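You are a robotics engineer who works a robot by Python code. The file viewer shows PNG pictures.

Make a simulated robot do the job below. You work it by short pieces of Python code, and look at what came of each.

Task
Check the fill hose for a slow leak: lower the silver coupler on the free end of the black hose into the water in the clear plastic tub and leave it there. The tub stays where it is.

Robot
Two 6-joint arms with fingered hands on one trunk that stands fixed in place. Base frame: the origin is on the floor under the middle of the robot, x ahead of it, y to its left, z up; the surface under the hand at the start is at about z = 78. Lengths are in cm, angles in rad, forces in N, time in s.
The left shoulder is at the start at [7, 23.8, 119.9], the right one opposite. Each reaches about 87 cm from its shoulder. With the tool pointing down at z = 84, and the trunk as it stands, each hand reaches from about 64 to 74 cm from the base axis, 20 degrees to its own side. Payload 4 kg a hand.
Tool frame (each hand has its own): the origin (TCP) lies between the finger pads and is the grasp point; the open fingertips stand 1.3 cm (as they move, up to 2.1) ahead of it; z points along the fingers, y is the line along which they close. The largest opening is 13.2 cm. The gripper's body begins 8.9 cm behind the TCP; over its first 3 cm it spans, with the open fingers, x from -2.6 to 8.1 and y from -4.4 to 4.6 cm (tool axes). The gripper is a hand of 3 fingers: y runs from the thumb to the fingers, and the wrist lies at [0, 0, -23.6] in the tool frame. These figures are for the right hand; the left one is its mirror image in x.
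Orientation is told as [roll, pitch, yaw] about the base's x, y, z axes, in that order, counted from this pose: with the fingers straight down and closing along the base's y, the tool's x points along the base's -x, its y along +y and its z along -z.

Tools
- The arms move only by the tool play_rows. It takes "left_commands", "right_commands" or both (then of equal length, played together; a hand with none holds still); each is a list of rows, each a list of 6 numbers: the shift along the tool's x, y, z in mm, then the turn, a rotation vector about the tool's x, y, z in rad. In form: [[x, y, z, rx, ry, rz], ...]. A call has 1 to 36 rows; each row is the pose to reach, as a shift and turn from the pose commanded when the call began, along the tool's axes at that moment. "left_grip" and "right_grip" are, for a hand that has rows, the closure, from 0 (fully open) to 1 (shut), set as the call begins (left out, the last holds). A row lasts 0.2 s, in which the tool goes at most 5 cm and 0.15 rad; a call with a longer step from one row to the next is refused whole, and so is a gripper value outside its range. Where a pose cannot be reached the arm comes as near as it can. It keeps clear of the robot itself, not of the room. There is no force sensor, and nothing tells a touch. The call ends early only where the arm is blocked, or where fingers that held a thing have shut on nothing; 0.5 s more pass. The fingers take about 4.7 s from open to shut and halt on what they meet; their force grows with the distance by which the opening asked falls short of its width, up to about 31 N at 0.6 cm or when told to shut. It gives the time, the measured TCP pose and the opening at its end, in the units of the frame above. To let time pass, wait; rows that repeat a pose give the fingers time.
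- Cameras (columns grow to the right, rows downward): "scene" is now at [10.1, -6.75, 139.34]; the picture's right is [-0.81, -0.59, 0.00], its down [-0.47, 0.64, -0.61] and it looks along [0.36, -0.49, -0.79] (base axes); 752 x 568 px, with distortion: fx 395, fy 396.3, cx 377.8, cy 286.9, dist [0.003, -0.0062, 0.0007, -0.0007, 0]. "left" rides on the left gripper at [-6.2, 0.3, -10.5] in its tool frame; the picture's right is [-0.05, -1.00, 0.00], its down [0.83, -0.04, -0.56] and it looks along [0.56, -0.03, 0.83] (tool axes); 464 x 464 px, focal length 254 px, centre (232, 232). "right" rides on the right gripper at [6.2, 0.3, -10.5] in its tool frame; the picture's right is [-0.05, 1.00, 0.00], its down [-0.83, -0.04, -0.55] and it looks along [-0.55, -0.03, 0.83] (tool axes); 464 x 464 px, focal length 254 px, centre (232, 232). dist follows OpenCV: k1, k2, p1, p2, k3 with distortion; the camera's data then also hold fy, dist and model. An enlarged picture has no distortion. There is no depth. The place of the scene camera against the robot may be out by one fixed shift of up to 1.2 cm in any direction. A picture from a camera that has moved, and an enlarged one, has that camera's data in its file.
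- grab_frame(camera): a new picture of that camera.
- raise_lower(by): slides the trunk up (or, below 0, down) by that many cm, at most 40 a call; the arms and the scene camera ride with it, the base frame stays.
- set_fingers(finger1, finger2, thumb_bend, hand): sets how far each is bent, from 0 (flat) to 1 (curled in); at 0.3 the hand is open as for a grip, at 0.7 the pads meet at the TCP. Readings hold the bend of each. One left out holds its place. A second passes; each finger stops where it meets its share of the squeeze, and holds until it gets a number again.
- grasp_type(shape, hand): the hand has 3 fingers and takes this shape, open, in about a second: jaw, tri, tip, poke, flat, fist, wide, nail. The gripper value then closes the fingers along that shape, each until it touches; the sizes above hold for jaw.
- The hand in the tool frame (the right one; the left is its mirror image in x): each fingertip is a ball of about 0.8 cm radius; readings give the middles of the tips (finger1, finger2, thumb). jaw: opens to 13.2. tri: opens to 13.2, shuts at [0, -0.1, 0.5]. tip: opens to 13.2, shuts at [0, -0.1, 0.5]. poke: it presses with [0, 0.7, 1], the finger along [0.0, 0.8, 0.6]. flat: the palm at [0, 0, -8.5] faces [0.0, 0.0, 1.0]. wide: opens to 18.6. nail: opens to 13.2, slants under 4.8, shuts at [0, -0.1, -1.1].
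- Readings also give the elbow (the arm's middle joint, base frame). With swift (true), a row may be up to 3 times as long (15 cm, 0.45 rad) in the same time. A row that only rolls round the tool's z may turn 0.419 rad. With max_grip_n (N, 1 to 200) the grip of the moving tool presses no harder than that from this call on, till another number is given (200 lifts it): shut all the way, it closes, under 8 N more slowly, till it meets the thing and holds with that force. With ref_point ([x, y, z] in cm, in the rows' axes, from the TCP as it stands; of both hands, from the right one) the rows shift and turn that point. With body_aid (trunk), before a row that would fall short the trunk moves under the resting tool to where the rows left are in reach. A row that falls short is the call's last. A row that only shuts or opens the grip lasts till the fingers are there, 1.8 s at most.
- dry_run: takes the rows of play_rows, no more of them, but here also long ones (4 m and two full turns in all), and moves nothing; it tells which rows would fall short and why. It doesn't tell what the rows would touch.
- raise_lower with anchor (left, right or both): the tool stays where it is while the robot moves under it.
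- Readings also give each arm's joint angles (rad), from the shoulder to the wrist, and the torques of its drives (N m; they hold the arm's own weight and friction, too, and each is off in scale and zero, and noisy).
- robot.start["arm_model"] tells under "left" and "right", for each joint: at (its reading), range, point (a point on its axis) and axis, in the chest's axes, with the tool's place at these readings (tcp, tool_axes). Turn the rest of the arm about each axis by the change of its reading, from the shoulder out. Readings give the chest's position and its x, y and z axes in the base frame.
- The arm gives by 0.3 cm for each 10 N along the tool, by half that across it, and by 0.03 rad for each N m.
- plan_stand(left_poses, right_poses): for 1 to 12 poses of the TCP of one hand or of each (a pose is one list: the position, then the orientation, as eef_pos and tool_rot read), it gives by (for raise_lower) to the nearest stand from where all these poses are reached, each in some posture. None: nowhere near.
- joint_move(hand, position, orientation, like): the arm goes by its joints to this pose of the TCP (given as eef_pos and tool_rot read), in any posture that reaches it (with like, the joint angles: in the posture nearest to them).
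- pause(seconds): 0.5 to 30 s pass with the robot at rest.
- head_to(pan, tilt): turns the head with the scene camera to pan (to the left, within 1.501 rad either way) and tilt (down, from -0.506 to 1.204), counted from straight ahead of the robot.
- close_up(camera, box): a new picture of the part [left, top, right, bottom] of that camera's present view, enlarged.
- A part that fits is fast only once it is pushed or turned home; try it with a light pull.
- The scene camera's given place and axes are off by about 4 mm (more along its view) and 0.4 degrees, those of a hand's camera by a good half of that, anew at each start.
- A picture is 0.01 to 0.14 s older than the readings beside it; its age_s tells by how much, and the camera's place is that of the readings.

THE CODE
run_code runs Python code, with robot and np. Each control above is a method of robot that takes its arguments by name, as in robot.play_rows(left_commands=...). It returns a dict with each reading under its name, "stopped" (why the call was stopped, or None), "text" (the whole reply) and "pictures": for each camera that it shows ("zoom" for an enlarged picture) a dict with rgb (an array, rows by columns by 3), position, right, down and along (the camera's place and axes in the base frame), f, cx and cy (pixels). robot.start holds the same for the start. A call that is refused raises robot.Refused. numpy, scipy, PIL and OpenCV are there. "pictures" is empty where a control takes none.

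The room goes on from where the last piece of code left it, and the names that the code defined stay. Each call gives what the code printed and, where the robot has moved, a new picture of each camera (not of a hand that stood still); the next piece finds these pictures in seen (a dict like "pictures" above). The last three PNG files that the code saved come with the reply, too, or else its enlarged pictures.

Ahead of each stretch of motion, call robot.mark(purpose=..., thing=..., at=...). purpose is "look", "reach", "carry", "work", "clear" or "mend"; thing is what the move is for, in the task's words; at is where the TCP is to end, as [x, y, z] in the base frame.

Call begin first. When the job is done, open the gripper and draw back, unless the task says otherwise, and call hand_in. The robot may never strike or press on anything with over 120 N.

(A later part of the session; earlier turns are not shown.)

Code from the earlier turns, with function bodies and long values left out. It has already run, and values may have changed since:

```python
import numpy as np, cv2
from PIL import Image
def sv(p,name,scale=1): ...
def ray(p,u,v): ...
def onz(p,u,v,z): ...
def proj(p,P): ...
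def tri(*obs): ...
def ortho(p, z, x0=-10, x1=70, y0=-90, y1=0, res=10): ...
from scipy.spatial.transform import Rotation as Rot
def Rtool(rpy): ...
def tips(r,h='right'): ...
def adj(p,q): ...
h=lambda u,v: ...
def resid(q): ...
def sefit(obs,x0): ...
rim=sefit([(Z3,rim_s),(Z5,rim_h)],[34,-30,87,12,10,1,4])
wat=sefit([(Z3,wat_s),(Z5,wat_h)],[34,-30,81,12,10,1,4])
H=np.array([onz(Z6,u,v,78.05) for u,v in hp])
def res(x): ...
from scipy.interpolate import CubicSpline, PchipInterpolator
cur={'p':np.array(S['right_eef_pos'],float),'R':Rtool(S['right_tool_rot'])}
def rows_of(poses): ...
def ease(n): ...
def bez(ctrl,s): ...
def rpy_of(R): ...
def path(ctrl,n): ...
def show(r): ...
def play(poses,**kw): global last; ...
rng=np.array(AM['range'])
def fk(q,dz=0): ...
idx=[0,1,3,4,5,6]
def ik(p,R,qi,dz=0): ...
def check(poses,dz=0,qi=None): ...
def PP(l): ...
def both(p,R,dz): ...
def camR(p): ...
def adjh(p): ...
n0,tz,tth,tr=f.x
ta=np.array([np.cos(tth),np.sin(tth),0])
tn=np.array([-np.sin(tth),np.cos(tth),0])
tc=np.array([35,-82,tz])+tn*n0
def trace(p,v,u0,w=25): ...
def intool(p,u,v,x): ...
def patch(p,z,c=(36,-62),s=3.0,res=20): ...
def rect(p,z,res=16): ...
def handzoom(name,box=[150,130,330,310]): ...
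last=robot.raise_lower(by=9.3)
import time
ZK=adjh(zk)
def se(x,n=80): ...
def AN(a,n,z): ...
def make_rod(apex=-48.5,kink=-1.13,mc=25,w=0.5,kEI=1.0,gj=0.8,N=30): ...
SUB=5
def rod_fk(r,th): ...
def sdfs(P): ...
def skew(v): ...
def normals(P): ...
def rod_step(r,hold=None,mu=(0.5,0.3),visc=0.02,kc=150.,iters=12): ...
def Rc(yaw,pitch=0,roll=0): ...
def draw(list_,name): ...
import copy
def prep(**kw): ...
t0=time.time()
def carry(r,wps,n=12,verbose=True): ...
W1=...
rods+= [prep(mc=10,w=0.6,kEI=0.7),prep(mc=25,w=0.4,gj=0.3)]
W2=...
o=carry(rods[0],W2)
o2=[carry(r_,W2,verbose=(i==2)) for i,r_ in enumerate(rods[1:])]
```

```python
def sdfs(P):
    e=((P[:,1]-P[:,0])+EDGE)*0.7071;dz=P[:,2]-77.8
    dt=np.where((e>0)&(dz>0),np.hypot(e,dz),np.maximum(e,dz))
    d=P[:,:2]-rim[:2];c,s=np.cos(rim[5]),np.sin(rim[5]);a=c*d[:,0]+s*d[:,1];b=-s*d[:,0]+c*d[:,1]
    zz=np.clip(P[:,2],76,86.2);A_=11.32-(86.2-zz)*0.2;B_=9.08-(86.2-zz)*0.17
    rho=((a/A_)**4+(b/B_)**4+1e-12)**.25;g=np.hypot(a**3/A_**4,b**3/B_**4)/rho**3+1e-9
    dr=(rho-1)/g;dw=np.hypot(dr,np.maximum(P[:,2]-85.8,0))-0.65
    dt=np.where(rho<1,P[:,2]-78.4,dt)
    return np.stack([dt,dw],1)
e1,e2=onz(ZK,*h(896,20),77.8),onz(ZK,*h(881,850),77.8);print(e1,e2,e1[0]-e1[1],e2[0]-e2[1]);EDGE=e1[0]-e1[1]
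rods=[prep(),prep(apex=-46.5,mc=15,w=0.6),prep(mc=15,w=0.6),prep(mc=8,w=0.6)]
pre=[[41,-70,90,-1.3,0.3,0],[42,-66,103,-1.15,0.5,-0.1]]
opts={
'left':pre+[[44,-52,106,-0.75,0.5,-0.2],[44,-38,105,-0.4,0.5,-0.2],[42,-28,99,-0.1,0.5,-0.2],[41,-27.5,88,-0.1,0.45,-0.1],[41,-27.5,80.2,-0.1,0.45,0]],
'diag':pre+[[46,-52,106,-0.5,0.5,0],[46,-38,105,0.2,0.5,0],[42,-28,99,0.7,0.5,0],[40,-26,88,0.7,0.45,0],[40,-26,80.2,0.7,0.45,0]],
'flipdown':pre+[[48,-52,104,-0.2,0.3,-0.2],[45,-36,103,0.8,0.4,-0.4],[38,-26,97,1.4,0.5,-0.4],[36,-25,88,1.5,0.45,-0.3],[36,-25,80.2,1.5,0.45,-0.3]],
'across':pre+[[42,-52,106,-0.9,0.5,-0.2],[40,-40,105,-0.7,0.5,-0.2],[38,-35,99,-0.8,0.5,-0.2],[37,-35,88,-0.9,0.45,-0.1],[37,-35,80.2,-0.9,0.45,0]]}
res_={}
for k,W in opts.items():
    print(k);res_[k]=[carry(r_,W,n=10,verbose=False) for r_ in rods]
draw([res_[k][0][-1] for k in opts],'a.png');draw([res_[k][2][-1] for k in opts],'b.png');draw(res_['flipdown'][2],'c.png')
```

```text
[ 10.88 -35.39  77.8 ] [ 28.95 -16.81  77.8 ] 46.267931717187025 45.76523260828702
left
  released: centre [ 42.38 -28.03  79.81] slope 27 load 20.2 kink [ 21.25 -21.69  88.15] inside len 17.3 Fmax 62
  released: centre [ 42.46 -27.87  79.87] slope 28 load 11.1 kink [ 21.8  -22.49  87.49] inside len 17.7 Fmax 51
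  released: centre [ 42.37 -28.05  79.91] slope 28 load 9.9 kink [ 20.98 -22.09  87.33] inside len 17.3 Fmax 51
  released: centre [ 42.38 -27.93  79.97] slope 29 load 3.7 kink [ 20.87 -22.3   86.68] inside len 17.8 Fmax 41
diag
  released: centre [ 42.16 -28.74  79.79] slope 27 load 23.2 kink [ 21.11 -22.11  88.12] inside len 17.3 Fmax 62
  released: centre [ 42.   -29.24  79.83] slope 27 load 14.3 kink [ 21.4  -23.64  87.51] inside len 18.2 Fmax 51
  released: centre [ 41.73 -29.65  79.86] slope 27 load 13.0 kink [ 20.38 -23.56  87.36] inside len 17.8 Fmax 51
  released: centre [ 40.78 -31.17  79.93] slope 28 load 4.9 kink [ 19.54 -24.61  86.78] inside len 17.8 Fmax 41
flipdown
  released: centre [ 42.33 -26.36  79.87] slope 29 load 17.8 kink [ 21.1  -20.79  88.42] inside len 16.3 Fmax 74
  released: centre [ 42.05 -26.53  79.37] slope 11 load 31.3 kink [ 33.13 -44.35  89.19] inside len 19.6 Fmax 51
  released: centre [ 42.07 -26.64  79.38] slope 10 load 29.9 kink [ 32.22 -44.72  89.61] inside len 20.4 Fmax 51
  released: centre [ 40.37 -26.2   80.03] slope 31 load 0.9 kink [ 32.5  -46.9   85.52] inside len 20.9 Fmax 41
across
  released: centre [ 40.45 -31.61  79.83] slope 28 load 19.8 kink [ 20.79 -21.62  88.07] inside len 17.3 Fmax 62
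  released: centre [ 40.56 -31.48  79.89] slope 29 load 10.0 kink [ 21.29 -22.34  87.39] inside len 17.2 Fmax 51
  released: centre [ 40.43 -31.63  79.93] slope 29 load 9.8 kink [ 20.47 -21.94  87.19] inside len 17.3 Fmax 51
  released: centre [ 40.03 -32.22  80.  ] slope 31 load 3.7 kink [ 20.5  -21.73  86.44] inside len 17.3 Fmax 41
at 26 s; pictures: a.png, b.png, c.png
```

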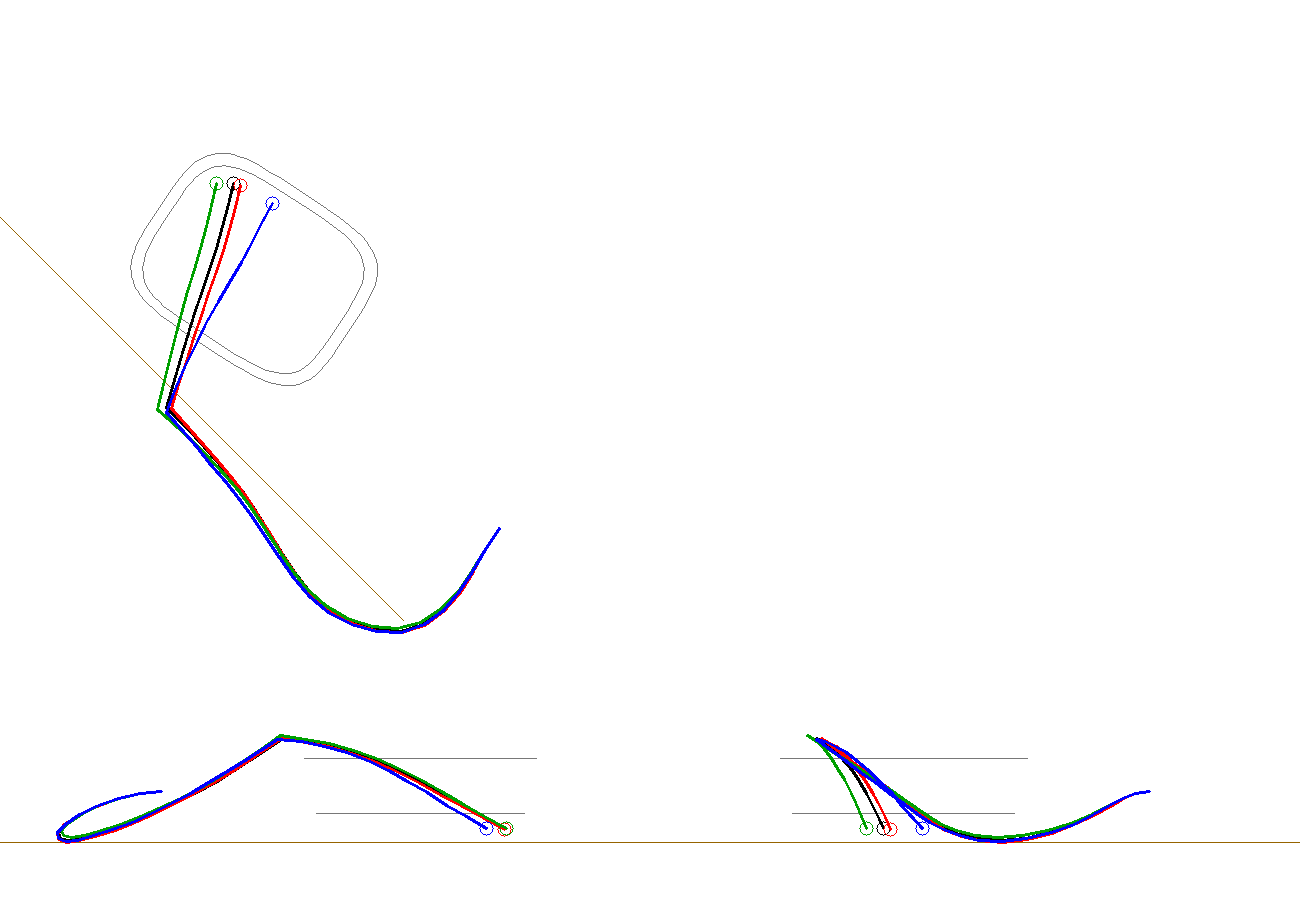

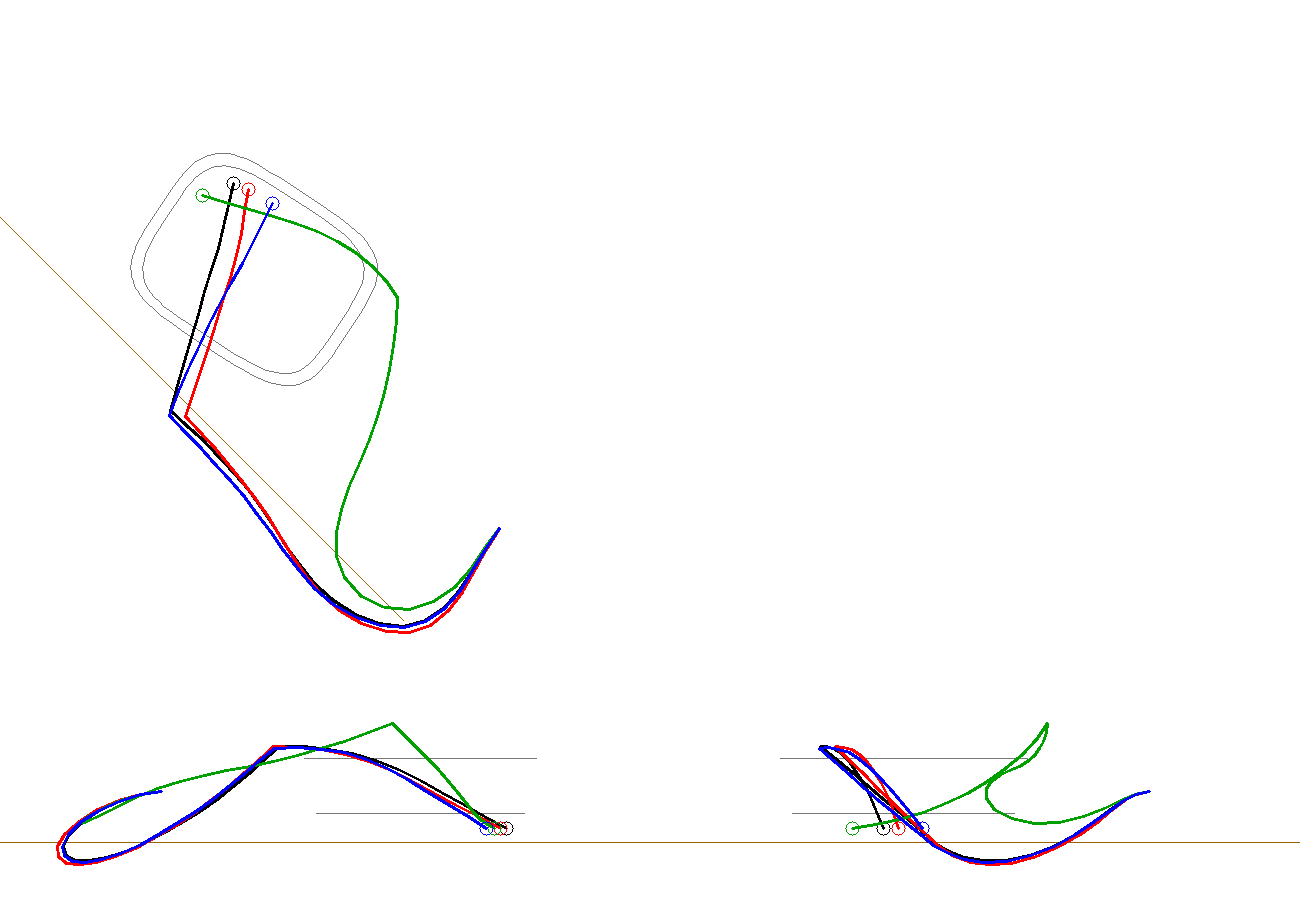

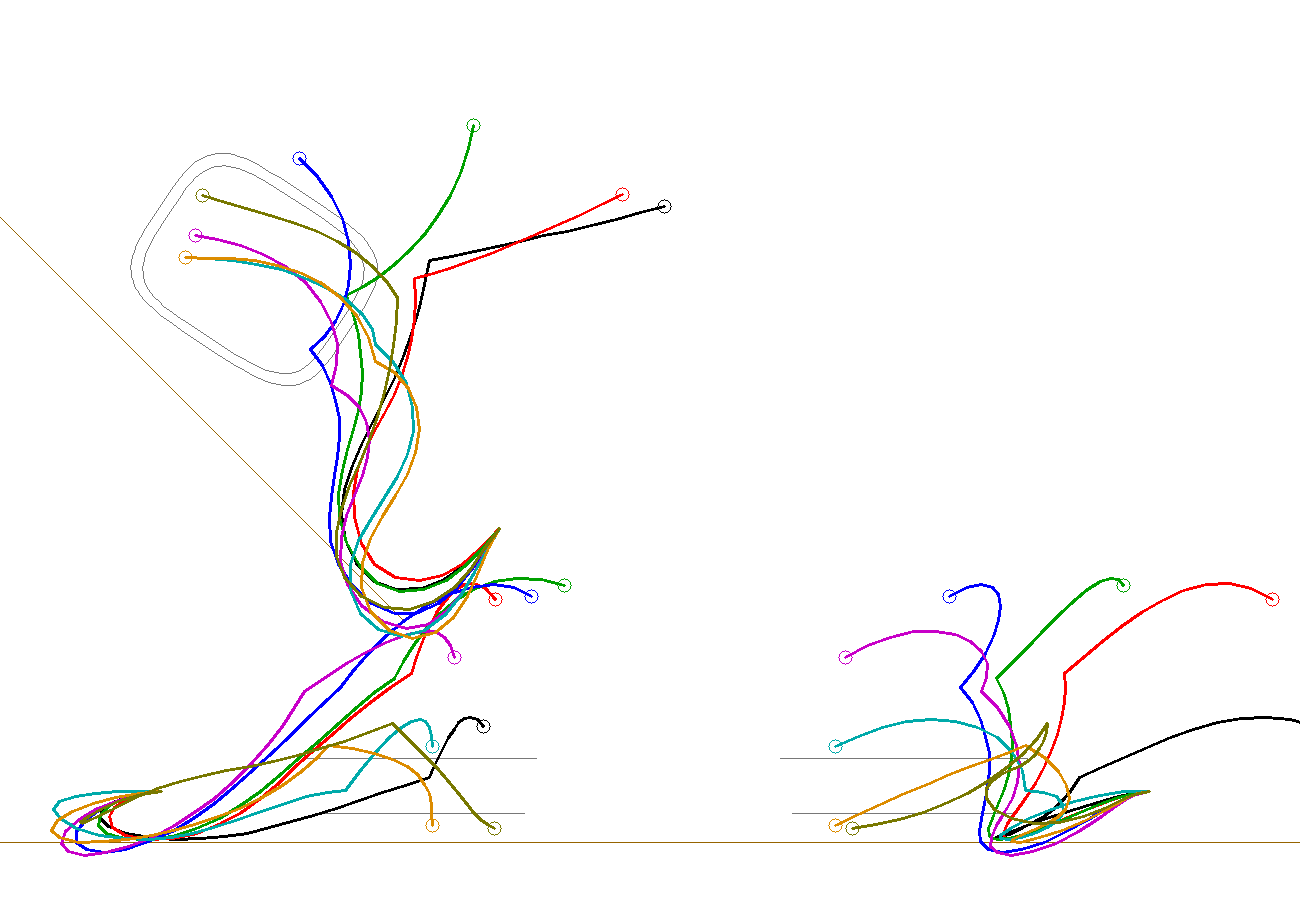

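```python
def handpts(extra=0.5):
    S_=[]
    def seg(a,b,r): 
        for s in np.linspace(0,1,5): S_.append(np.r_[np.array(a)*(1-s)+np.array(b)*s,r])
    e=extra
    seg([0,-1.8-e,.6],[0,-3.1-e,-1.8],1.0);seg([0,-3.1-e,-1.8],[0,-4.9-e*.7,-4.7],1.3);seg([0,-4.9-e*.7,-4.7],[0,-3.2,-9],1.3)
    for x in(1.2,-1.2):
        seg([x,1.7+e,.6],[x,2.9+e,-1.8],1.0);seg([x,2.9+e,-1.8],[x,4.15+e*.7,-4.7],1.3);seg([x,4.15+e*.7,-4.7],[x,3.2,-9],1.3)
    seg([0,-2,-11.5],[0,2,-11.5],3.0);seg([0,0,-12],[0,0,-23],3.5);seg([6.4,-.6,-10.9],[6.4,1.2,-10.9],2.0)
    return np.array(S_)
HP=handpts()
def clear(x):
    P=np.array(x[:3])+HP[:,:3]@Rtool(x[3:]).T;return (sdfs(P)[:,1]+0.45-HP[:,3]).min()
def farthest(yaw,pitch,roll,toward,z=80.3,m=0.7):
    best=None
    for x in np.arange(30,44,.5):
        for y in np.arange(-34,-20,.5):
            s=x*np.cos(toward)+y*np.sin(toward)
            if (best is None or s>best[0]) and np.hypot(x-35,y+30.4)<9 and clear([x,y,z,roll,pitch,yaw])>m: best=(s,x,y)
    return best[1:]
def run(r,wps,n=8):
    r=copy.deepcopy(r);w0=np.r_[r['P'][-4],-1.37,0,0];gap=[]
    Roff=Rc(-1.37).T@r['Rs'][-1];Roff=Rc(0,0,Rot.from_matrix(Roff).as_rotvec()[0]);out=[]
    for w in wps:
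        w=np.array(w,float)
        for s in np.arange(1,n+1)/n:
            x=w0*(1-s)+w*s;rod_step(r,hold=(x[:3],Rc(*x[3:])@Roff),mu=(.5,.5))
        w0=w;out.append(r['X']);gap.append(sdfs(r['P'])[:,1].min())
    txt='gap %.1f '%min(gap[:-2])
    for mu in (0.3,0.8):
        q_=copy.deepcopy(r)
        for i in range(50):
            if rod_step(q_,visc=0.1 if i<5 else 0.01,mu=(mu,mu),iters=8)<0.01 and i>8: break
        out.append(q_['X']);txt+=' | %s slope %2.0f load %4.1f'%(np.round(q_['P'][-4],1),np.degrees(np.arcsin(-q_['Rs'][-1][2,0])),q_['load'])
    return txt,out
import os;print(os.cpu_count())
t0=time.time();RES={}
for yaw,pitch,roll,tw in [(0.0,0.4,0,0.0),(0.6,0.4,0,0.3),(1.0,0.4,0.2,0.5),(1.5,0.5,0.2,1.2),(1.9,0.6,0.3,1.4)]:
    x,y=farthest(yaw,pitch,roll,tw);print(yaw,pitch,roll,(x,y))
    W=[[41,-70,90,-1.3,0.3,0],[42,-66,103,-1.1,0.5,0],[45,-52,106,-1.1+(yaw+1.1)*.3,0.5,roll/2],[44,-38,105,-1.1+(yaw+1.1)*.7,0.5,roll],[x+1,y-1,99,yaw,pitch,roll],[x,y,88,yaw,pitch,roll],[x,y,79.9,yaw,pitch,roll]]
    for i in (0,2,3):
        t_,o=run(rods[i],W);RES[yaw,i]=o;print('   ',t_)
print(time.time()-t0)
draw([RES[k][-1] for k in RES if k[1]==0],'a.png');draw([RES[k][-1] for k in RES if k[1]==2],'b.png')
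```

```text
2
0.0 0.4 0 (np.float64(38.5), np.float64(-29.0))
    gap 4.0  | [ 41.2 -30.5  79.8] slope 28 load 21.6 | [ 38.7 -30.6  79.9] slope 31 load 16.1
    gap 3.4  | [ 41.1 -30.6  79.9] slope 29 load 10.3 | [ 38.4 -30.7  80.1] slope 32 load  0.4
    gap 2.2  | [ 39.4 -31.6  83.7] slope 17 load  0.0 | [ 39.2 -31.8  84.1] slope 15 load  0.0
0.6 0.4 0 (np.float64(38.0), np.float64(-27.5))
    gap 4.0  | [ 40.9 -30.9  79.8] slope 28 load 22.1 | [ 40.4 -30.5  79.8] slope 28 load 20.8
    gap 3.9  | [ 40.  -32.3  79.9] slope 29 load 11.9 | [ 37.9 -33.5  80. ] slope 30 load  5.1
    gap 2.6  | [ 39.  -33.7  80. ] slope 30 load  3.5 | [ 37.4 -35.3  82.2] slope 23 load  0.0
1.0 0.4 0.2 (np.float64(43.5), np.float64(-31.5))
    gap 4.0  | [ 42.  -29.1  79.8] slope 27 load 15.7 | [ 42.  -29.5  80.4] slope 24 load  0.0
    gap 4.3  | [ 42.  -29.2  79.9] slope 27 load 11.8 | [ 41.9 -29.8  80.4] slope 22 load  0.0
    gap 2.9  | [ 42.  -29.3  79.9] slope 26 load  8.4 | [ 41.9 -29.9  80.5] slope 22 load  0.0
1.5 0.5 0.2 (np.float64(36.5), np.float64(-27.0))
    gap 4.0  | [ 42.4 -26.5  79.9] slope 29 load 18.2 | [ 36.8 -26.9  79.5] slope 16 load 45.9
    gap 4.8  | [ 41.5 -26.2  79.4] slope 10 load 30.9 | [ 37.  -26.6  79.4] slope 14 load 32.0
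    gap 3.4  | [ 42.3 -26.9  79.4] slope  8 load 19.8 | [ 36.7 -26.7  79.5] slope 13 load 22.4
1.9 0.6 0.3 (np.float64(34.5), np.float64(-29.0))
    gap 4.0  | [ 41.4 -26.2  79.4] slope 15 load 43.0 | [ 34.3 -28.9  79.6] slope 21 load 45.1
    gap 4.8  | [ 42.  -26.6  79.4] slope 12 load 30.6 | [ 34.8 -29.1  79.6] slope 21 load 32.6
    gap 3.9  | [ 42.8 -27.4  79.4] slope 10 load 19.6 | [ 34.4 -29.   79.6] slope 20 load 20.8
39.22695326805115
at 26 s; pictures: a.png, b.png
```

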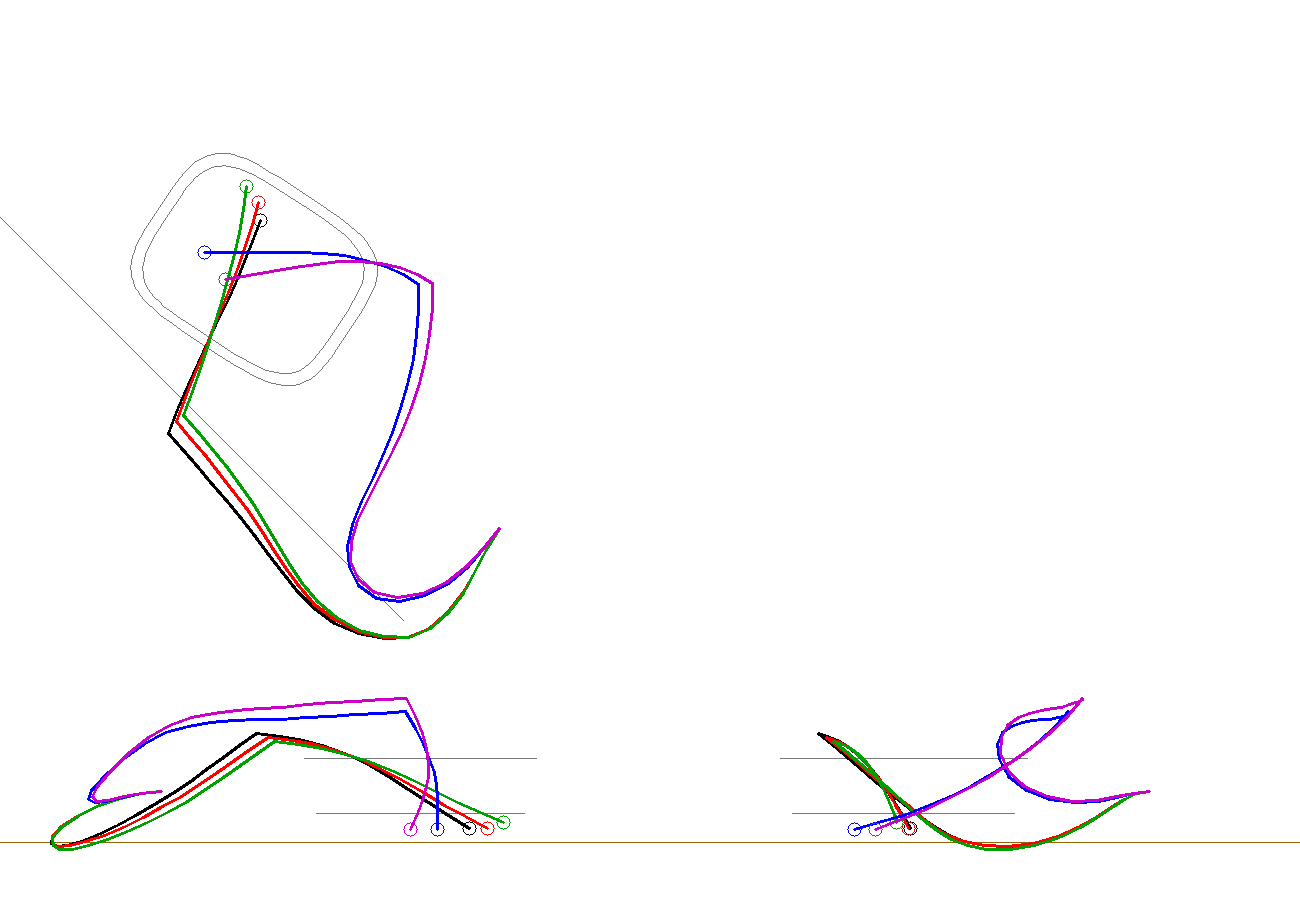

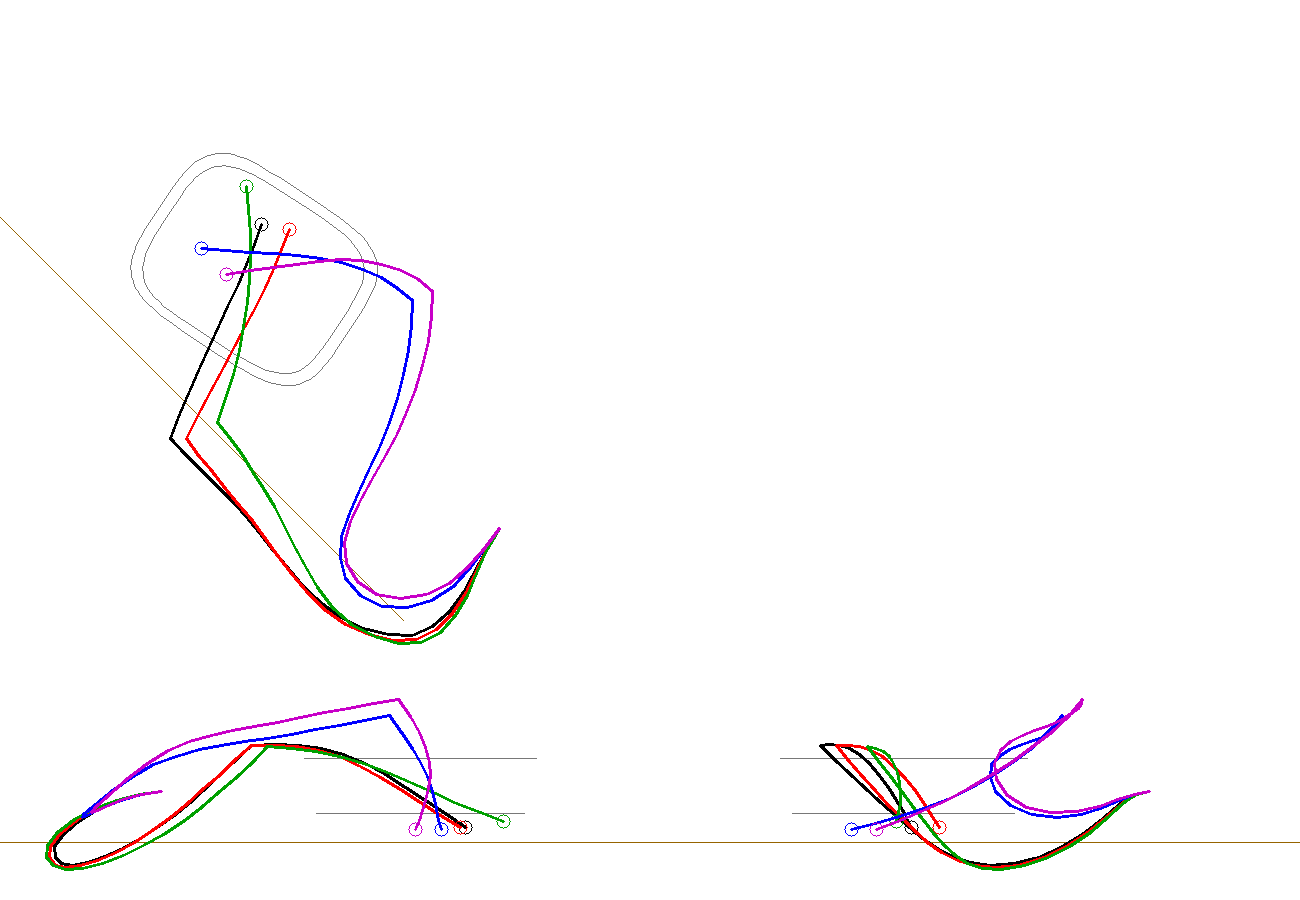

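```python
def ikall(x,dz):
    p,R=PP([x])[0];sol=[]
    for q2 in (0.0,0.8,2.2):
      for q4,q5 in ((-2.3,1.4),(-1,1.2),(0.5,-1.4),(2.6,1.4)):
        q,e=ik(p,R,np.array([0 if q2<1.5 else -0.7,q2,0,1.5,q4,q5,0.5]),dz)
        q=(q+np.pi)%(2*np.pi)-np.pi
        if e<0.05 and q[3]>0 and not any(np.allclose(q,s,atol=0.02) for s in sol): sol.append(q)
    return [(round(min(min(q[i]-rng[i,0],rng[i,1]-q[i]) for i in idx),2),q[idx]) for q in sol]
for x in [[39.9,-68.9,79.4,0,0,-1.37],[42,-66,103,0,0.5,-1.1],[45,-52,106,0.1,0.5,-0.3],[44,-38,105,0.2,0.5,0.8],[37.5,-28,99,0.2,0.5,1.6],[36.5,-27,80.3,0.2,0.5,1.6],[36.5,-27,80.3,0.2,0.2,1.6]]:
    print(x)
    for dz in (-10,0,10,20,29):
        print('  ',dz,'  '.join('%+.2f %s'%s for s in sorted(ikall(x,dz),key=lambda s:-s[0])[:3]))
```

```text
[39.9, -68.9, 79.4, 0, 0, -1.37]
   -10 +0.56 [-0.59  1.84  1.18  2.05 -1.13 -0.62]  +0.48 [-0.59  1.84  1.18 -1.09  1.13  2.52]  +0.37 [ 0.18  1.3   1.18  1.25 -1.63 -0.58]
   0 +0.49 [ 0.21  1.09  1.03 -2.08  1.52  2.47]  +0.49 [ 0.21  1.09  1.03  1.06 -1.52 -0.67]  -0.01 [-1.16  2.05  1.03  2.62 -0.8  -0.88]
   10 +0.66 [ 0.37  0.88  0.69  0.83 -1.35 -0.86]  +0.55 [ 0.37  0.88  0.69 -2.31  1.35  2.28]  -0.59 [-1.75  2.26  0.69 -2.95 -0.78 -1.22]
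   20 
   29 
[42, -66, 103, 0, 0.5, -1.1]
   -10 
   0 
   10 
   20 
   29 
[45, -52, 106, 0.1, 0.5, -0.3]
   -10 +0.01 [-0.76  2.5   0.79 -0.41  2.    1.47]  +0.01 [-0.76  2.5   0.79  2.73 -2.   -1.68]  -0.75 [ 1.43  0.64  0.79 -3.12  2.75  1.26]
   0 +0.13 [-0.83  2.44  0.97 -0.42  1.75  1.5 ]  +0.13 [-0.83  2.44  0.97  2.72 -1.75 -1.64]  -0.65 [ 1.11  0.7   0.97 -2.73  2.66  1.49]
   10 +0.13 [-1.02  2.43  0.99 -0.36  1.56  1.46]  +0.09 [-1.02  2.43  1.    2.78 -1.56 -1.68]  -0.47 [ 0.89  0.71  1.   -2.59  2.47  1.55]
   20 -0.15 [-1.31  2.47  0.88 -0.21  1.42  1.38]  -0.15 [-1.31  2.47  0.88  2.93 -1.42 -1.77]  -0.24 [ 0.77  0.67  0.88 -2.61  2.25  1.51]
   29 +0.03 [ 0.8   0.6   0.57 -2.73  1.98  1.4 ]  +0.03 [ 0.8   0.6   0.57  0.41 -1.98 -1.74]  -0.52 [-1.67  2.55  0.57  0.01  1.43  1.29]
[44, -38, 105, 0.2, 0.5, 0.8]
   -10 -0.32 [-0.52  2.89  1.46 -0.45  1.65  0.83]  -0.32 [-0.52  2.89  1.46  2.69 -1.65 -2.31]  -0.91 [ 1.14  0.25  1.47 -1.18 -2.91  2.59]
   0 -0.30 [-0.66  2.87  1.57 -0.48  1.41  0.91]  -0.30 [-0.66  2.87  1.57  2.66 -1.41 -2.24]  -0.86 [ 0.89  0.28  1.57 -0.56 -2.87 -3.09]
   10 -0.30 [-0.87  2.87  1.57 -0.49  1.21  0.95]  -0.70 [0.68 0.28 1.57 2.93 2.71 0.43]  -0.70 [ 0.68  0.28  1.58 -0.21 -2.71 -2.72]
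   20 -0.32 [-1.12  2.89  1.48 -0.47  1.05  0.96]  -0.47 [0.53 0.25 1.48 3.04 2.47 0.57]  -0.47 [ 0.53  0.25  1.48 -0.11 -2.47 -2.57]
   29 -0.22 [0.46 0.22 1.3  3.05 2.23 0.64]  -0.22 [ 0.46  0.22  1.3  -0.09 -2.23 -2.5 ]  -0.35 [-1.37  2.92  1.3  -0.42  0.97  0.94]
[37.5, -28, 99, 0.2, 0.5, 1.6]
   -10 -0.44 [ 0.76 -0.39  2.11 -1.78 -2.45  1.79]  -0.44 [ 0.76 -0.39  2.11  1.36  2.45 -1.35]  -2.35 [-0.23 -2.75  2.11 -0.13  1.02  0.15]
   0 -0.33 [ 0.45 -0.42  2.15  1.66  2.34 -0.99]  -0.33 [ 0.45 -0.42  2.15 -1.48 -2.34  2.15]  -2.32 [-0.49 -2.72  2.15 -0.13  0.75  0.28]
   10 -0.20 [ 0.21 -0.38  2.09  1.97  2.21 -0.65]  -0.20 [ 0.21 -0.38  2.09 -1.17 -2.21  2.49]  -2.36 [-0.8  -2.76  2.09 -0.33  0.55  0.57]
   20 -0.04 [ 0.06 -0.3   1.94  2.22  2.05 -0.35]  -0.04 [ 0.06 -0.3   1.94 -0.92 -2.05  2.79]  -2.44 [-1.13 -2.84  1.94 -0.68  0.49  0.95]
   29 +0.14 [ 0.   -0.23  1.71  2.38  1.87 -0.13]  -0.01 [ 0.   -0.23  1.72 -0.76 -1.87  3.01]  -2.51 [-1.41 -2.91  1.71 -0.92  0.51  1.16]
[36.5, -27, 80.3, 0.2, 0.5, 1.6]
   -10 -0.17 [ 0.2  -0.47  2.14  1.86  2.17 -0.71]  -0.17 [ 0.2  -0.47  2.14 -1.28 -2.17  2.43]  -2.27 [-0.74 -2.67  2.14 -0.15  0.55  0.43]
   0 -0.03 [ 0.04 -0.37  1.99  2.14  2.04 -0.4 ]  -0.03 [ 0.04 -0.37  1.99 -1.   -2.04  2.74]  -2.37 [-1.07 -2.77  1.99 -0.56  0.46  0.87]
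   10 +0.13 [-0.03 -0.28  1.75  2.33  1.86 -0.14]  +0.00 [-0.03 -0.28  1.75 -0.81 -1.86  3.  ]  -2.46 [-1.4  -2.87  1.75 -0.9   0.49  1.19]
   20 +0.20 [ 0.   -0.2   1.41  2.45  1.63  0.08]  -0.06 [ 0.   -0.2   1.41 -0.69 -1.63 -3.06]  -2.54 [-1.72 -2.94  1.41 -1.01  0.57  1.23]
   29 +0.25 [ 0.14 -0.15  0.94  2.49  1.38  0.29]  +0.15 [ 0.14 -0.15  0.94 -0.65 -1.38 -2.85]  -2.59 [-2.06 -2.99  0.94 -0.95  0.67  1.07]
[36.5, -27, 80.3, 0.2, 0.2, 1.6]
   -10 -0.60 [ 0.29 -0.09  2.18  2.56  2.61 -0.46]  -0.60 [ 0.29 -0.09  2.18 -0.58 -2.61  2.68]  -2.65 [-0.69 -3.05  2.18 -0.26  0.49  0.28]
   0 -0.31 [ 0.09 -0.08  2.06  2.76  2.32 -0.23]  -0.31 [ 0.09 -0.08  2.06 -0.38 -2.32  2.91]  -2.66 [-1.01 -3.07  2.06 -0.5   0.31  0.55]
   10 -0.01 [-0.01 -0.06  1.84  2.86  2.01 -0.1 ]  -0.04 [-0.01 -0.06  1.84 -0.29 -2.01  3.04]  -2.68 [-1.33 -3.08  1.84  2.36 -0.25 -2.31]
   20 -0.03 [-0.01 -0.04  1.52  2.9   1.71 -0.01]  -0.12 [-0.01 -0.04  1.52 -0.25 -1.71  3.13]  -2.70 [-1.64 -3.1   1.52 -0.83  0.27  0.87]
   29 -0.04 [ 0.08 -0.03  1.12  2.91  1.41  0.06]  -0.08 [ 0.08 -0.03  1.12 -0.24 -1.41 -3.08]  -2.71 [-1.95 -3.11  1.12 -0.65  0.34  0.67]
at 26 s; pictures: none, as the robot has not moved
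```

```python
qf=np.array([0.37,0.88,0,0.69,0.83,-1.35,-0.86])
W=[[39.9,-68.9,88,-1.37,0,0],[39.9,-68.9,98,-1.37,0,0],[42,-62,105,-0.9,0.15,0.02],[44,-52,108,-0.2,0.25,0.05],[43,-41,108,0.6,0.2,0.08],[39,-32,104,1.3,0.25,0.12],[36.8,-28,97,1.6,0.45,0.2],[36.5,-27,88,1.6,0.5,0.22],[36.5,-27,79.9,1.6,0.5,0.22]]
check(PP([[w[0],w[1],w[2]+0.7,w[5],w[4],w[3]] for w in W[1:]]),29.3,qf)
rods+=[prep(mc=15,w=0.6,kEI=0.7),prep(mc=25,w=0.5,gj=0.3),prep(mc=25,w=0.5,gj=1.5)]
outs=[]
for r_ in rods:
    t_,o=run(r_,W);outs.append(o);print(t_)
draw(outs[2][1:9],'a.png');draw([o[-1] for o in outs],'b.png');draw([o[-2] for o in outs],'c.png')
print(clear([36.5,-27,80.5,0.22,0.5,1.6]))
```

```text
[ 39.9 -68.9  98.7] [ 0.    0.   -1.37] [ 0.37  0.88  0.69  0.83 -1.35 -0.86] err 0.00 elbow [ 17.29 -48.59 131.35] []
[ 42.  -62.  105.7] [ 0.02  0.15 -0.9 ] [ 0.34  0.92  0.99  0.93 -1.67 -1.12] err 0.00 elbow [ 16.45 -49.33 131.95] []
[ 44.  -52.  108.7] [ 0.05  0.25 -0.2 ] [ 0.41  0.75  1.25  0.74 -1.98 -1.57] err 0.00 elbow [ 19.14 -45.6  128.77] []
[ 43.  -41.  108.7] [0.08 0.2  0.6 ] [ 0.27  0.53  1.67  0.5  -2.14 -2.13] err 0.00 elbow [ 17.39 -39.95 123.3 ] [5]
[ 39.  -32.  104.7] [0.12 0.25 1.3 ] [ 0.09  0.13  1.88 -0.09 -2.15 -2.92] err 0.00 elbow [ 13.09 -28.08 117.84] [5]
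[ 36.8 -28.   97.7] [0.2  0.45 1.6 ] [-0.02 -0.2   1.71 -0.67 -1.85 -3.25] err 0.00 elbow [  9.52 -17.51 117.7 ] [6]
[ 36.5 -27.   88.7] [0.22 0.5  1.6 ] [ 0.03 -0.19  1.35 -0.68 -1.63 -3.04] err 0.00 elbow [ 10.96 -17.68 117.81] [6]
[ 36.5 -27.   80.6] [0.22 0.5  1.6 ] [ 0.16 -0.15  0.91 -0.64 -1.39 -2.85] err 0.00 elbow [ 15.12 -19.02 118.36] []
gap 3.6  | [ 40.3 -25.4  79.4] slope 14 load 42.9 | [ 36.9 -27.2  79.5] slope 17 load 44.0
gap 4.7  | [ 42.  -26.5  79.4] slope 11 load 31.8 | [ 36.7 -26.6  79.4] slope 14 load 33.5
gap 4.2  | [ 42.1 -26.7  79.4] slope 11 load 30.7 | [ 37.  -26.7  79.4] slope 14 load 32.6
gap 3.4  | [ 41.6 -26.2  79.4] slope  9 load 20.4 | [ 36.7 -27.   79.5] slope 14 load 19.7
gap 3.6  | [ 41.4 -26.2  79.3] slope  7 load 28.0 | [ 36.7 -26.9  79.4] slope 13 load 29.6
gap 3.7  | [ 41.  -25.9  79.5] slope 18 load 35.9 | [ 37.1 -26.5  79.5] slope 20 load 38.2
gap 3.6  | [ 42.5 -26.9  79.9] slope 29 load 15.4 | [ 37.7 -27.1  79.4] slope 14 load 50.8
0.520523786599616
at 26 s; pictures: a.png, b.png, c.png
```

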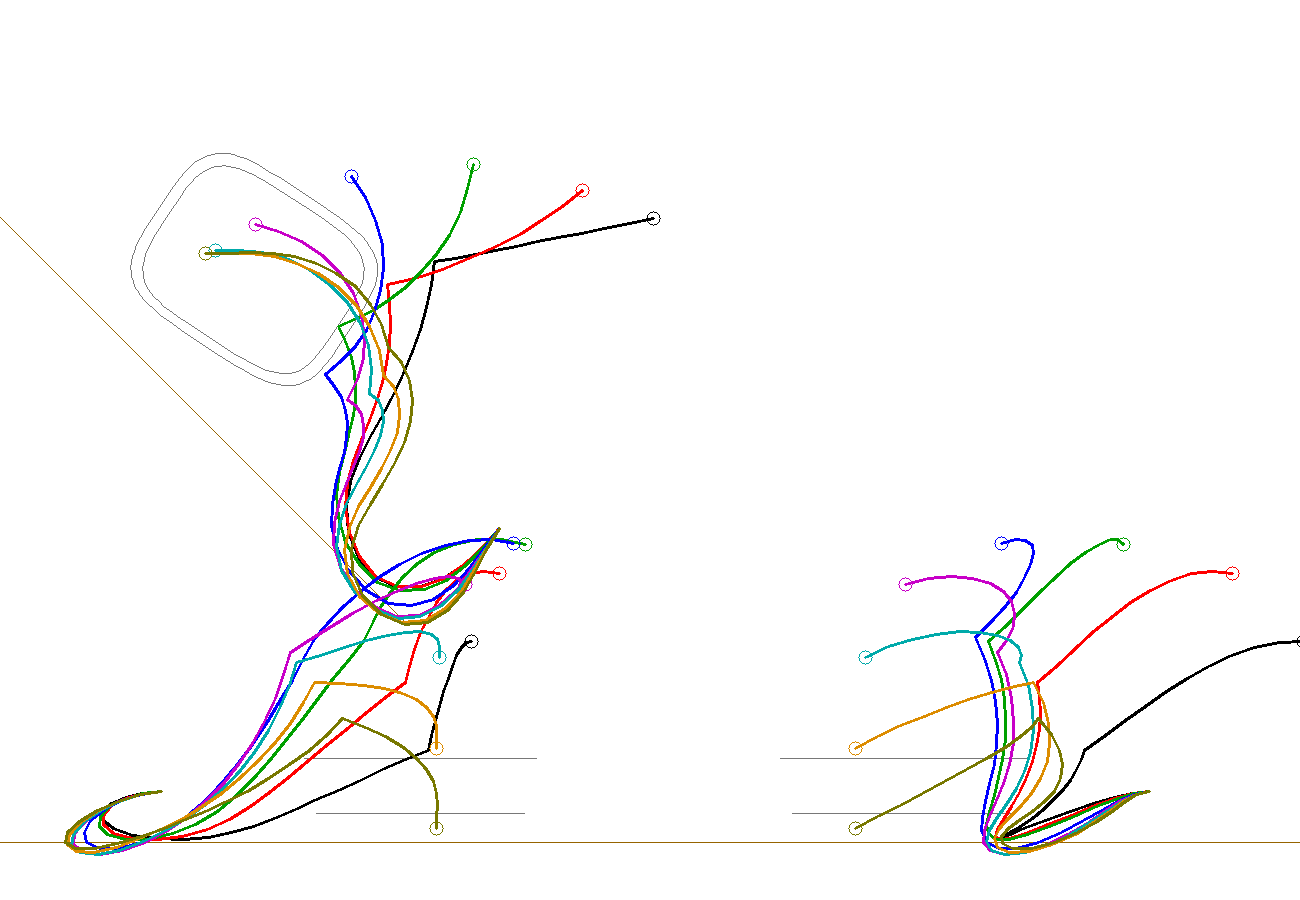

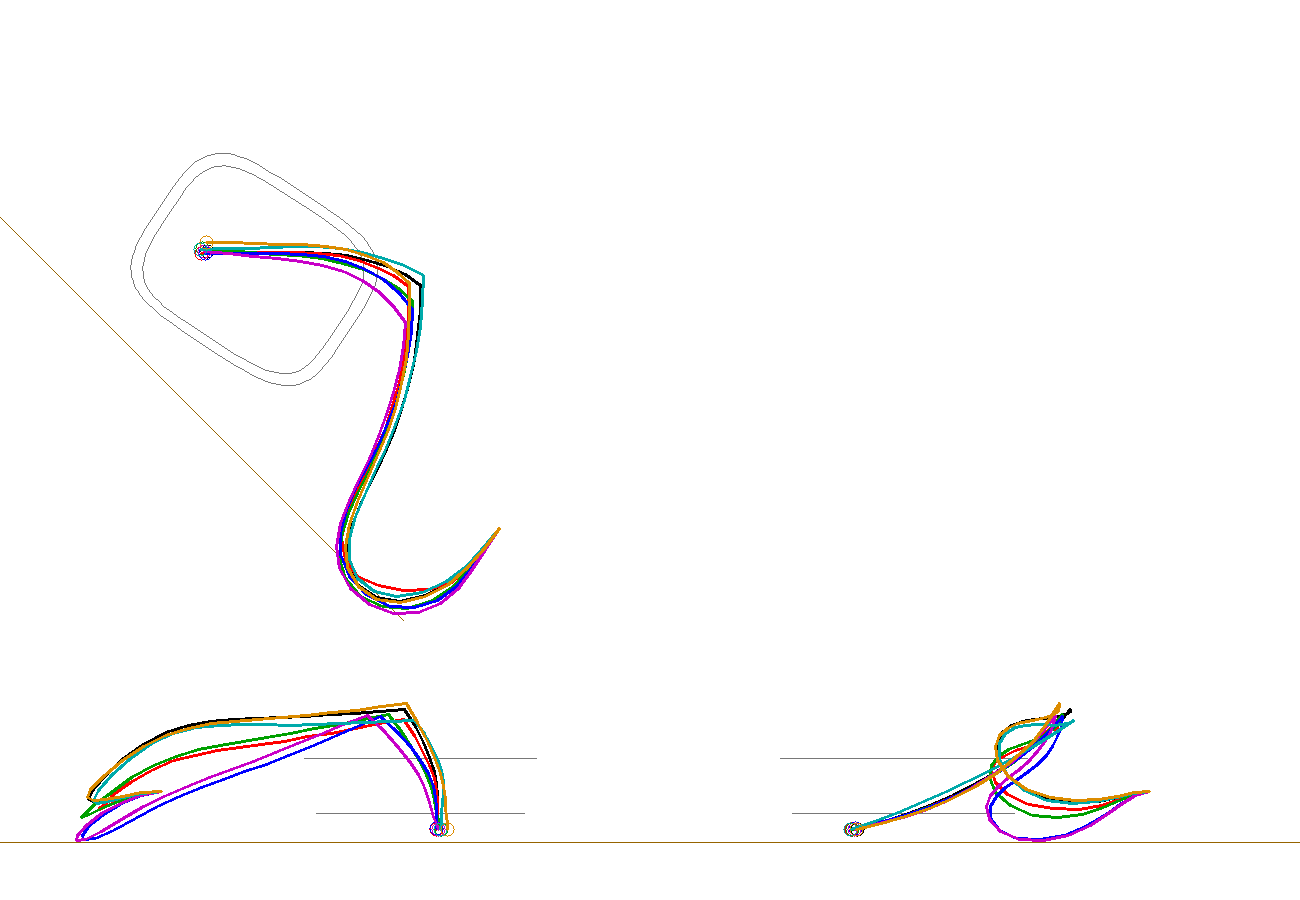

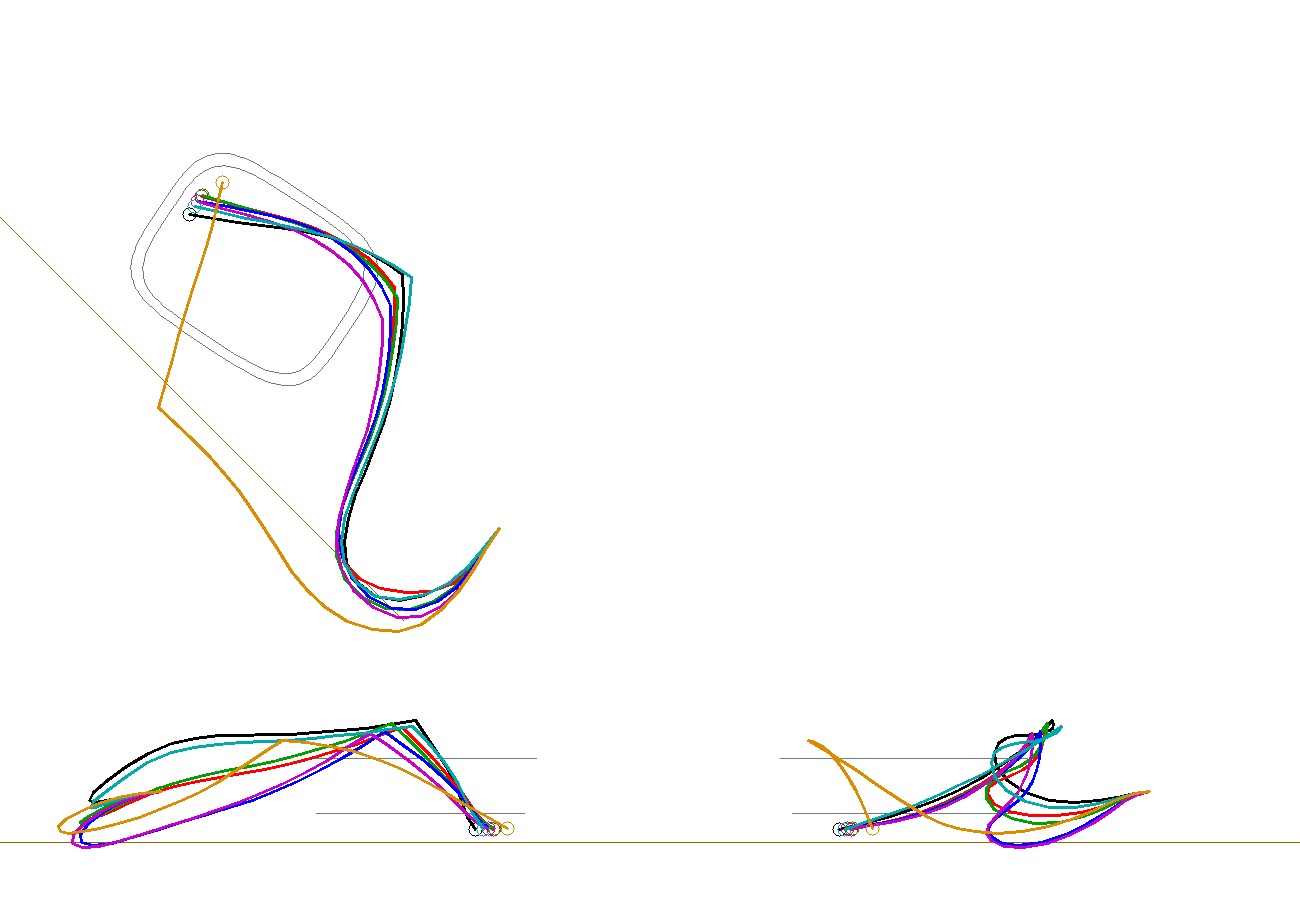

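```python
W=[[39.9,-68.9,88,-1.37,0,0],[39.9,-68.9,98,-1.37,0,0],[43.5,-62,101.5,-0.75,0.12,0.02],[46,-53,102.5,-0.05,0.25,0.05],[44.5,-43,101,0.7,0.35,0.1],[40,-33,96.5,1.2,0.42,0.15],[37.2,-28.5,91,1.35,0.48,0.2],[36.6,-27.4,86,1.48,0.5,0.22],[36.5,-27.3,79.9,1.6,0.5,0.22]]
check(PP([[w[0],w[1],w[2]+0.7,w[5],w[4],w[3]] for w in W[1:]]),29.3,qf)
outs=[]
for r_ in rods:
    t_,o=run(r_,W);outs.append(o);print(t_)
draw(outs[2][1:9],'a.png')
print([round(clear([w[0],w[1],w[2]+0.7,w[5],w[4],w[3]]),1) for w in W])
# grip on the coupler: clearances
Gc=[39.87,-68.85,79.4,0,0,-1.385]
P=np.array(Gc[:3])+handpts(1.0)[:,:3]@Rtool(Gc[3:]).T
print('tank gap',(np.hypot((P-tc)@tn,P[:,2]-tz)-5.4-HP[:,3]).min(),'lid gap',(np.linalg.norm(P[:,:2]-[42.3,-58],axis=1)-3.4-HP[:,3])[P[:,2]<83].min())
qn=np.array(last['right_joint angles'])
Hh=[39.87,-68.85,110,0,0,-1.385];qH=ik(*PP([Hh])[0],qf,29.3)[0];print(qH)
for s in np.linspace(0,1,7):
    p,R,pts=fk(qn*(1-s)+qH*s,29.3);print(p,R[:,2])
```

```text
[ 39.9 -68.9  98.7] [ 0.    0.   -1.37] [ 0.37  0.88  0.69  0.83 -1.35 -0.86] err 0.00 elbow [ 17.29 -48.59 131.35] []
[ 43.5 -62.  102.2] [ 0.02  0.12 -0.75] [ 0.43  0.83  0.85  0.78 -1.59 -1.33] err 0.00 elbow [ 18.91 -47.37 130.7 ] []
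[ 46.  -53.  103.2] [ 0.05  0.25 -0.05] [ 0.51  0.63  0.98  0.52 -1.84 -1.85] err 0.00 elbow [ 22.41 -42.69 128.08] []
[ 44.5 -43.  101.7] [0.1  0.35 0.7 ] [ 0.37  0.38  1.31  0.16 -2.01 -2.4 ] err 0.00 elbow [ 20.78 -35.56 122.51] [5]
[ 40.  -33.   97.2] [0.15 0.42 1.2 ] [ 0.16  0.04  1.53 -0.31 -1.96 -2.83] err 0.00 elbow [ 15.06 -25.21 118.01] []
[ 37.2 -28.5  91.7] [0.2  0.48 1.35] [ 0.09 -0.12  1.4  -0.53 -1.8  -2.88] err 0.00 elbow [ 12.92 -20.06 117.73] []
[ 36.6 -27.4  86.7] [0.22 0.5  1.48] [ 0.09 -0.15  1.21 -0.6  -1.63 -2.89] err 0.00 elbow [ 13.08 -18.95 117.91] []
[ 36.5 -27.3  80.6] [0.22 0.5  1.6 ] [ 0.16 -0.14  0.91 -0.64 -1.39 -2.85] err 0.00 elbow [ 15.08 -19.2  118.32] []
gap 3.6  | [ 40.6 -25.5  79.4] slope 14 load 42.2 | [ 36.8 -27.3  79.5] slope 18 load 44.3
gap 3.3  | [ 42.2 -26.8  79.4] slope 11 load 31.3 | [ 37.5 -27.   79.4] slope 15 load 33.3
gap 2.6  | [ 41.2 -26.   79.4] slope 10 load 30.9 | [ 36.7 -27.3  79.5] slope 15 load 33.1
gap 1.5  | [ 42.7 -27.6  79.4] slope  8 load 20.1 | [ 37.  -26.5  79.4] slope 12 load 22.8
gap 1.8  | [ 42.  -26.8  79.3] slope  7 load 27.5 | [ 36.7 -27.   79.4] slope 13 load 29.3
gap 3.7  | [ 41.6 -26.3  79.5] slope 18 load 36.1 | [ 37.1 -26.8  79.6] slope 20 load 38.4
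gap 3.5  | [ 42.5 -28.   79.8] slope 28 load 22.6 | [ 40.  -27.6  80. ] slope 31 load 12.2
[np.float64(21.5), np.float64(25.7), np.float64(22.3), np.float64(19.2), np.float64(14.4), np.float64(9.4), np.float64(7.2), np.float64(3.7), np.float64(0.8)]
tank gap 0.6217407545009743 lid gap 4.314390592139252
[ 0.19  1.13  0.    1.07  1.09 -1.53 -0.64]
[ 33.96 -54.91 104.53] [-0.08  0.05 -1.  ]
[ 48.58 -50.4  110.37] [ 0.49  0.35 -0.8 ]
[ 59.33 -57.09 121.27] [ 0.91  0.17 -0.39]
[ 60.46 -71.24 127.48] [ 0.93 -0.34 -0.17]
[ 53.44 -82.03 123.77] [ 0.61 -0.71 -0.36]
[ 44.94 -80.88 114.59] [ 0.23 -0.58 -0.78]
[ 39.87 -68.85 110.  ] [-0.  0. -1.]
at 26 s; pictures: a.png
```

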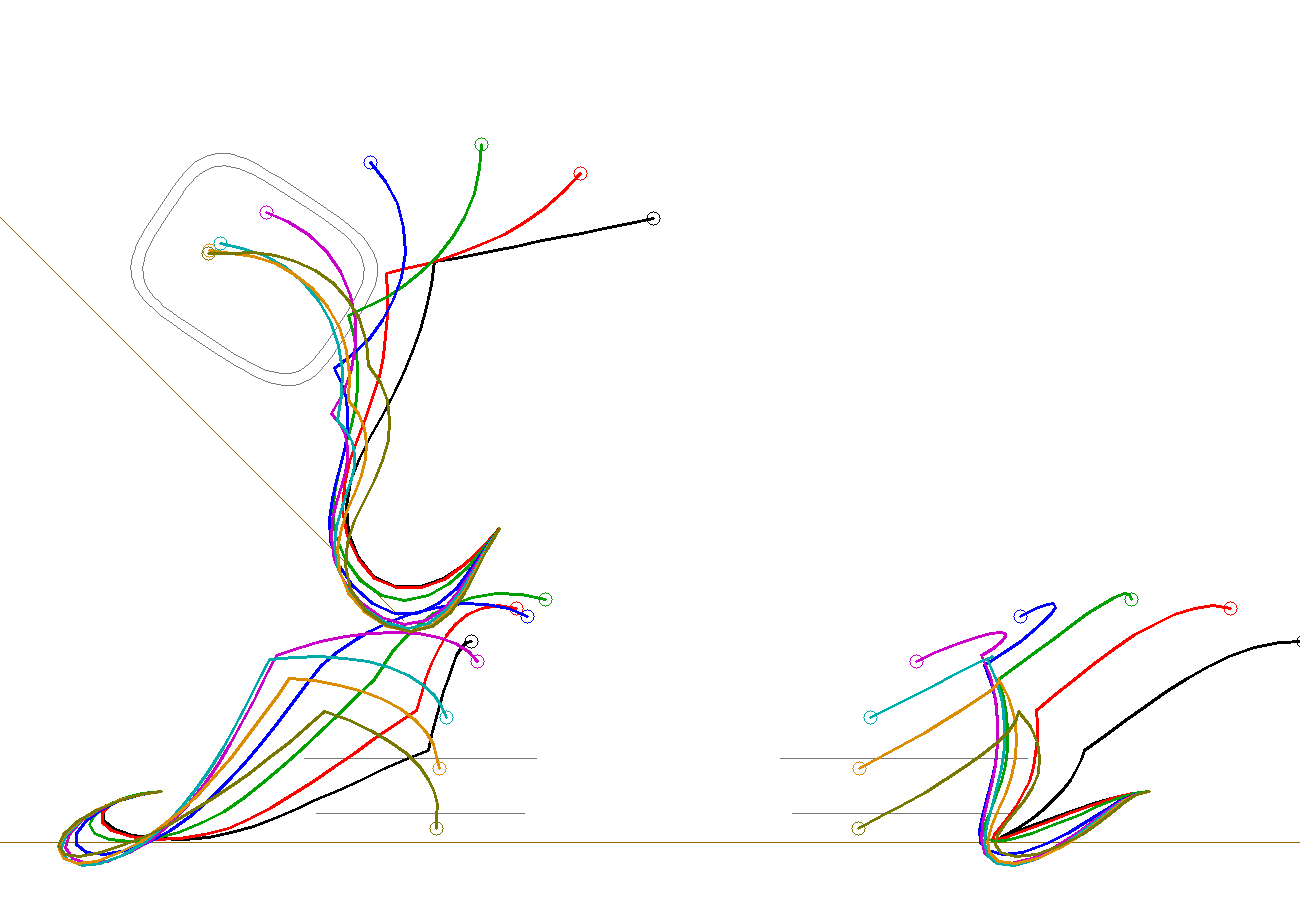

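```python
Hh=[39.87,-68.85,107.5,0,0,-1.385];qH=ik(*PP([Hh])[0],qf,29.3)[0]
robot.mark(purpose="mend",thing="silver coupler",at=[39.87,-68.85,79.4])
try:
    last=robot.joint_move(hand='right',position=Hh[:3],orientation=Hh[3:],like=list(map(float,qH)));show(last)
    cur['p'],cur['R']=PP([Hh])[0]
except robot.Refused as e: print('refused',e)
```

```text
stopped None
time_s 32.5
right_eef_pos [39.88, -69.06, 107.49]
right_tool_rot [0.005, 0.0, -1.385]
right_width 0.01
right_bend [0.72, 0.72, 0.71]
right_fingertips [[1.16, 0.3, 0.55], [-1.23, 0.31, 0.47], [0.01, -0.58, 0.23]]
right_joint angles [0.204, 1.079, 0.0, 1.018, 1.047, -1.494, -0.67]
right_joint torques [8.55, 16.27, -1.38, 2.84, -0.08, -0.02, 0.06]
right_elbow [12.98, -51.71, 135.01]
chest position [0.24, -0.12, 149.09]
at 33 s; pictures: scene, right
```

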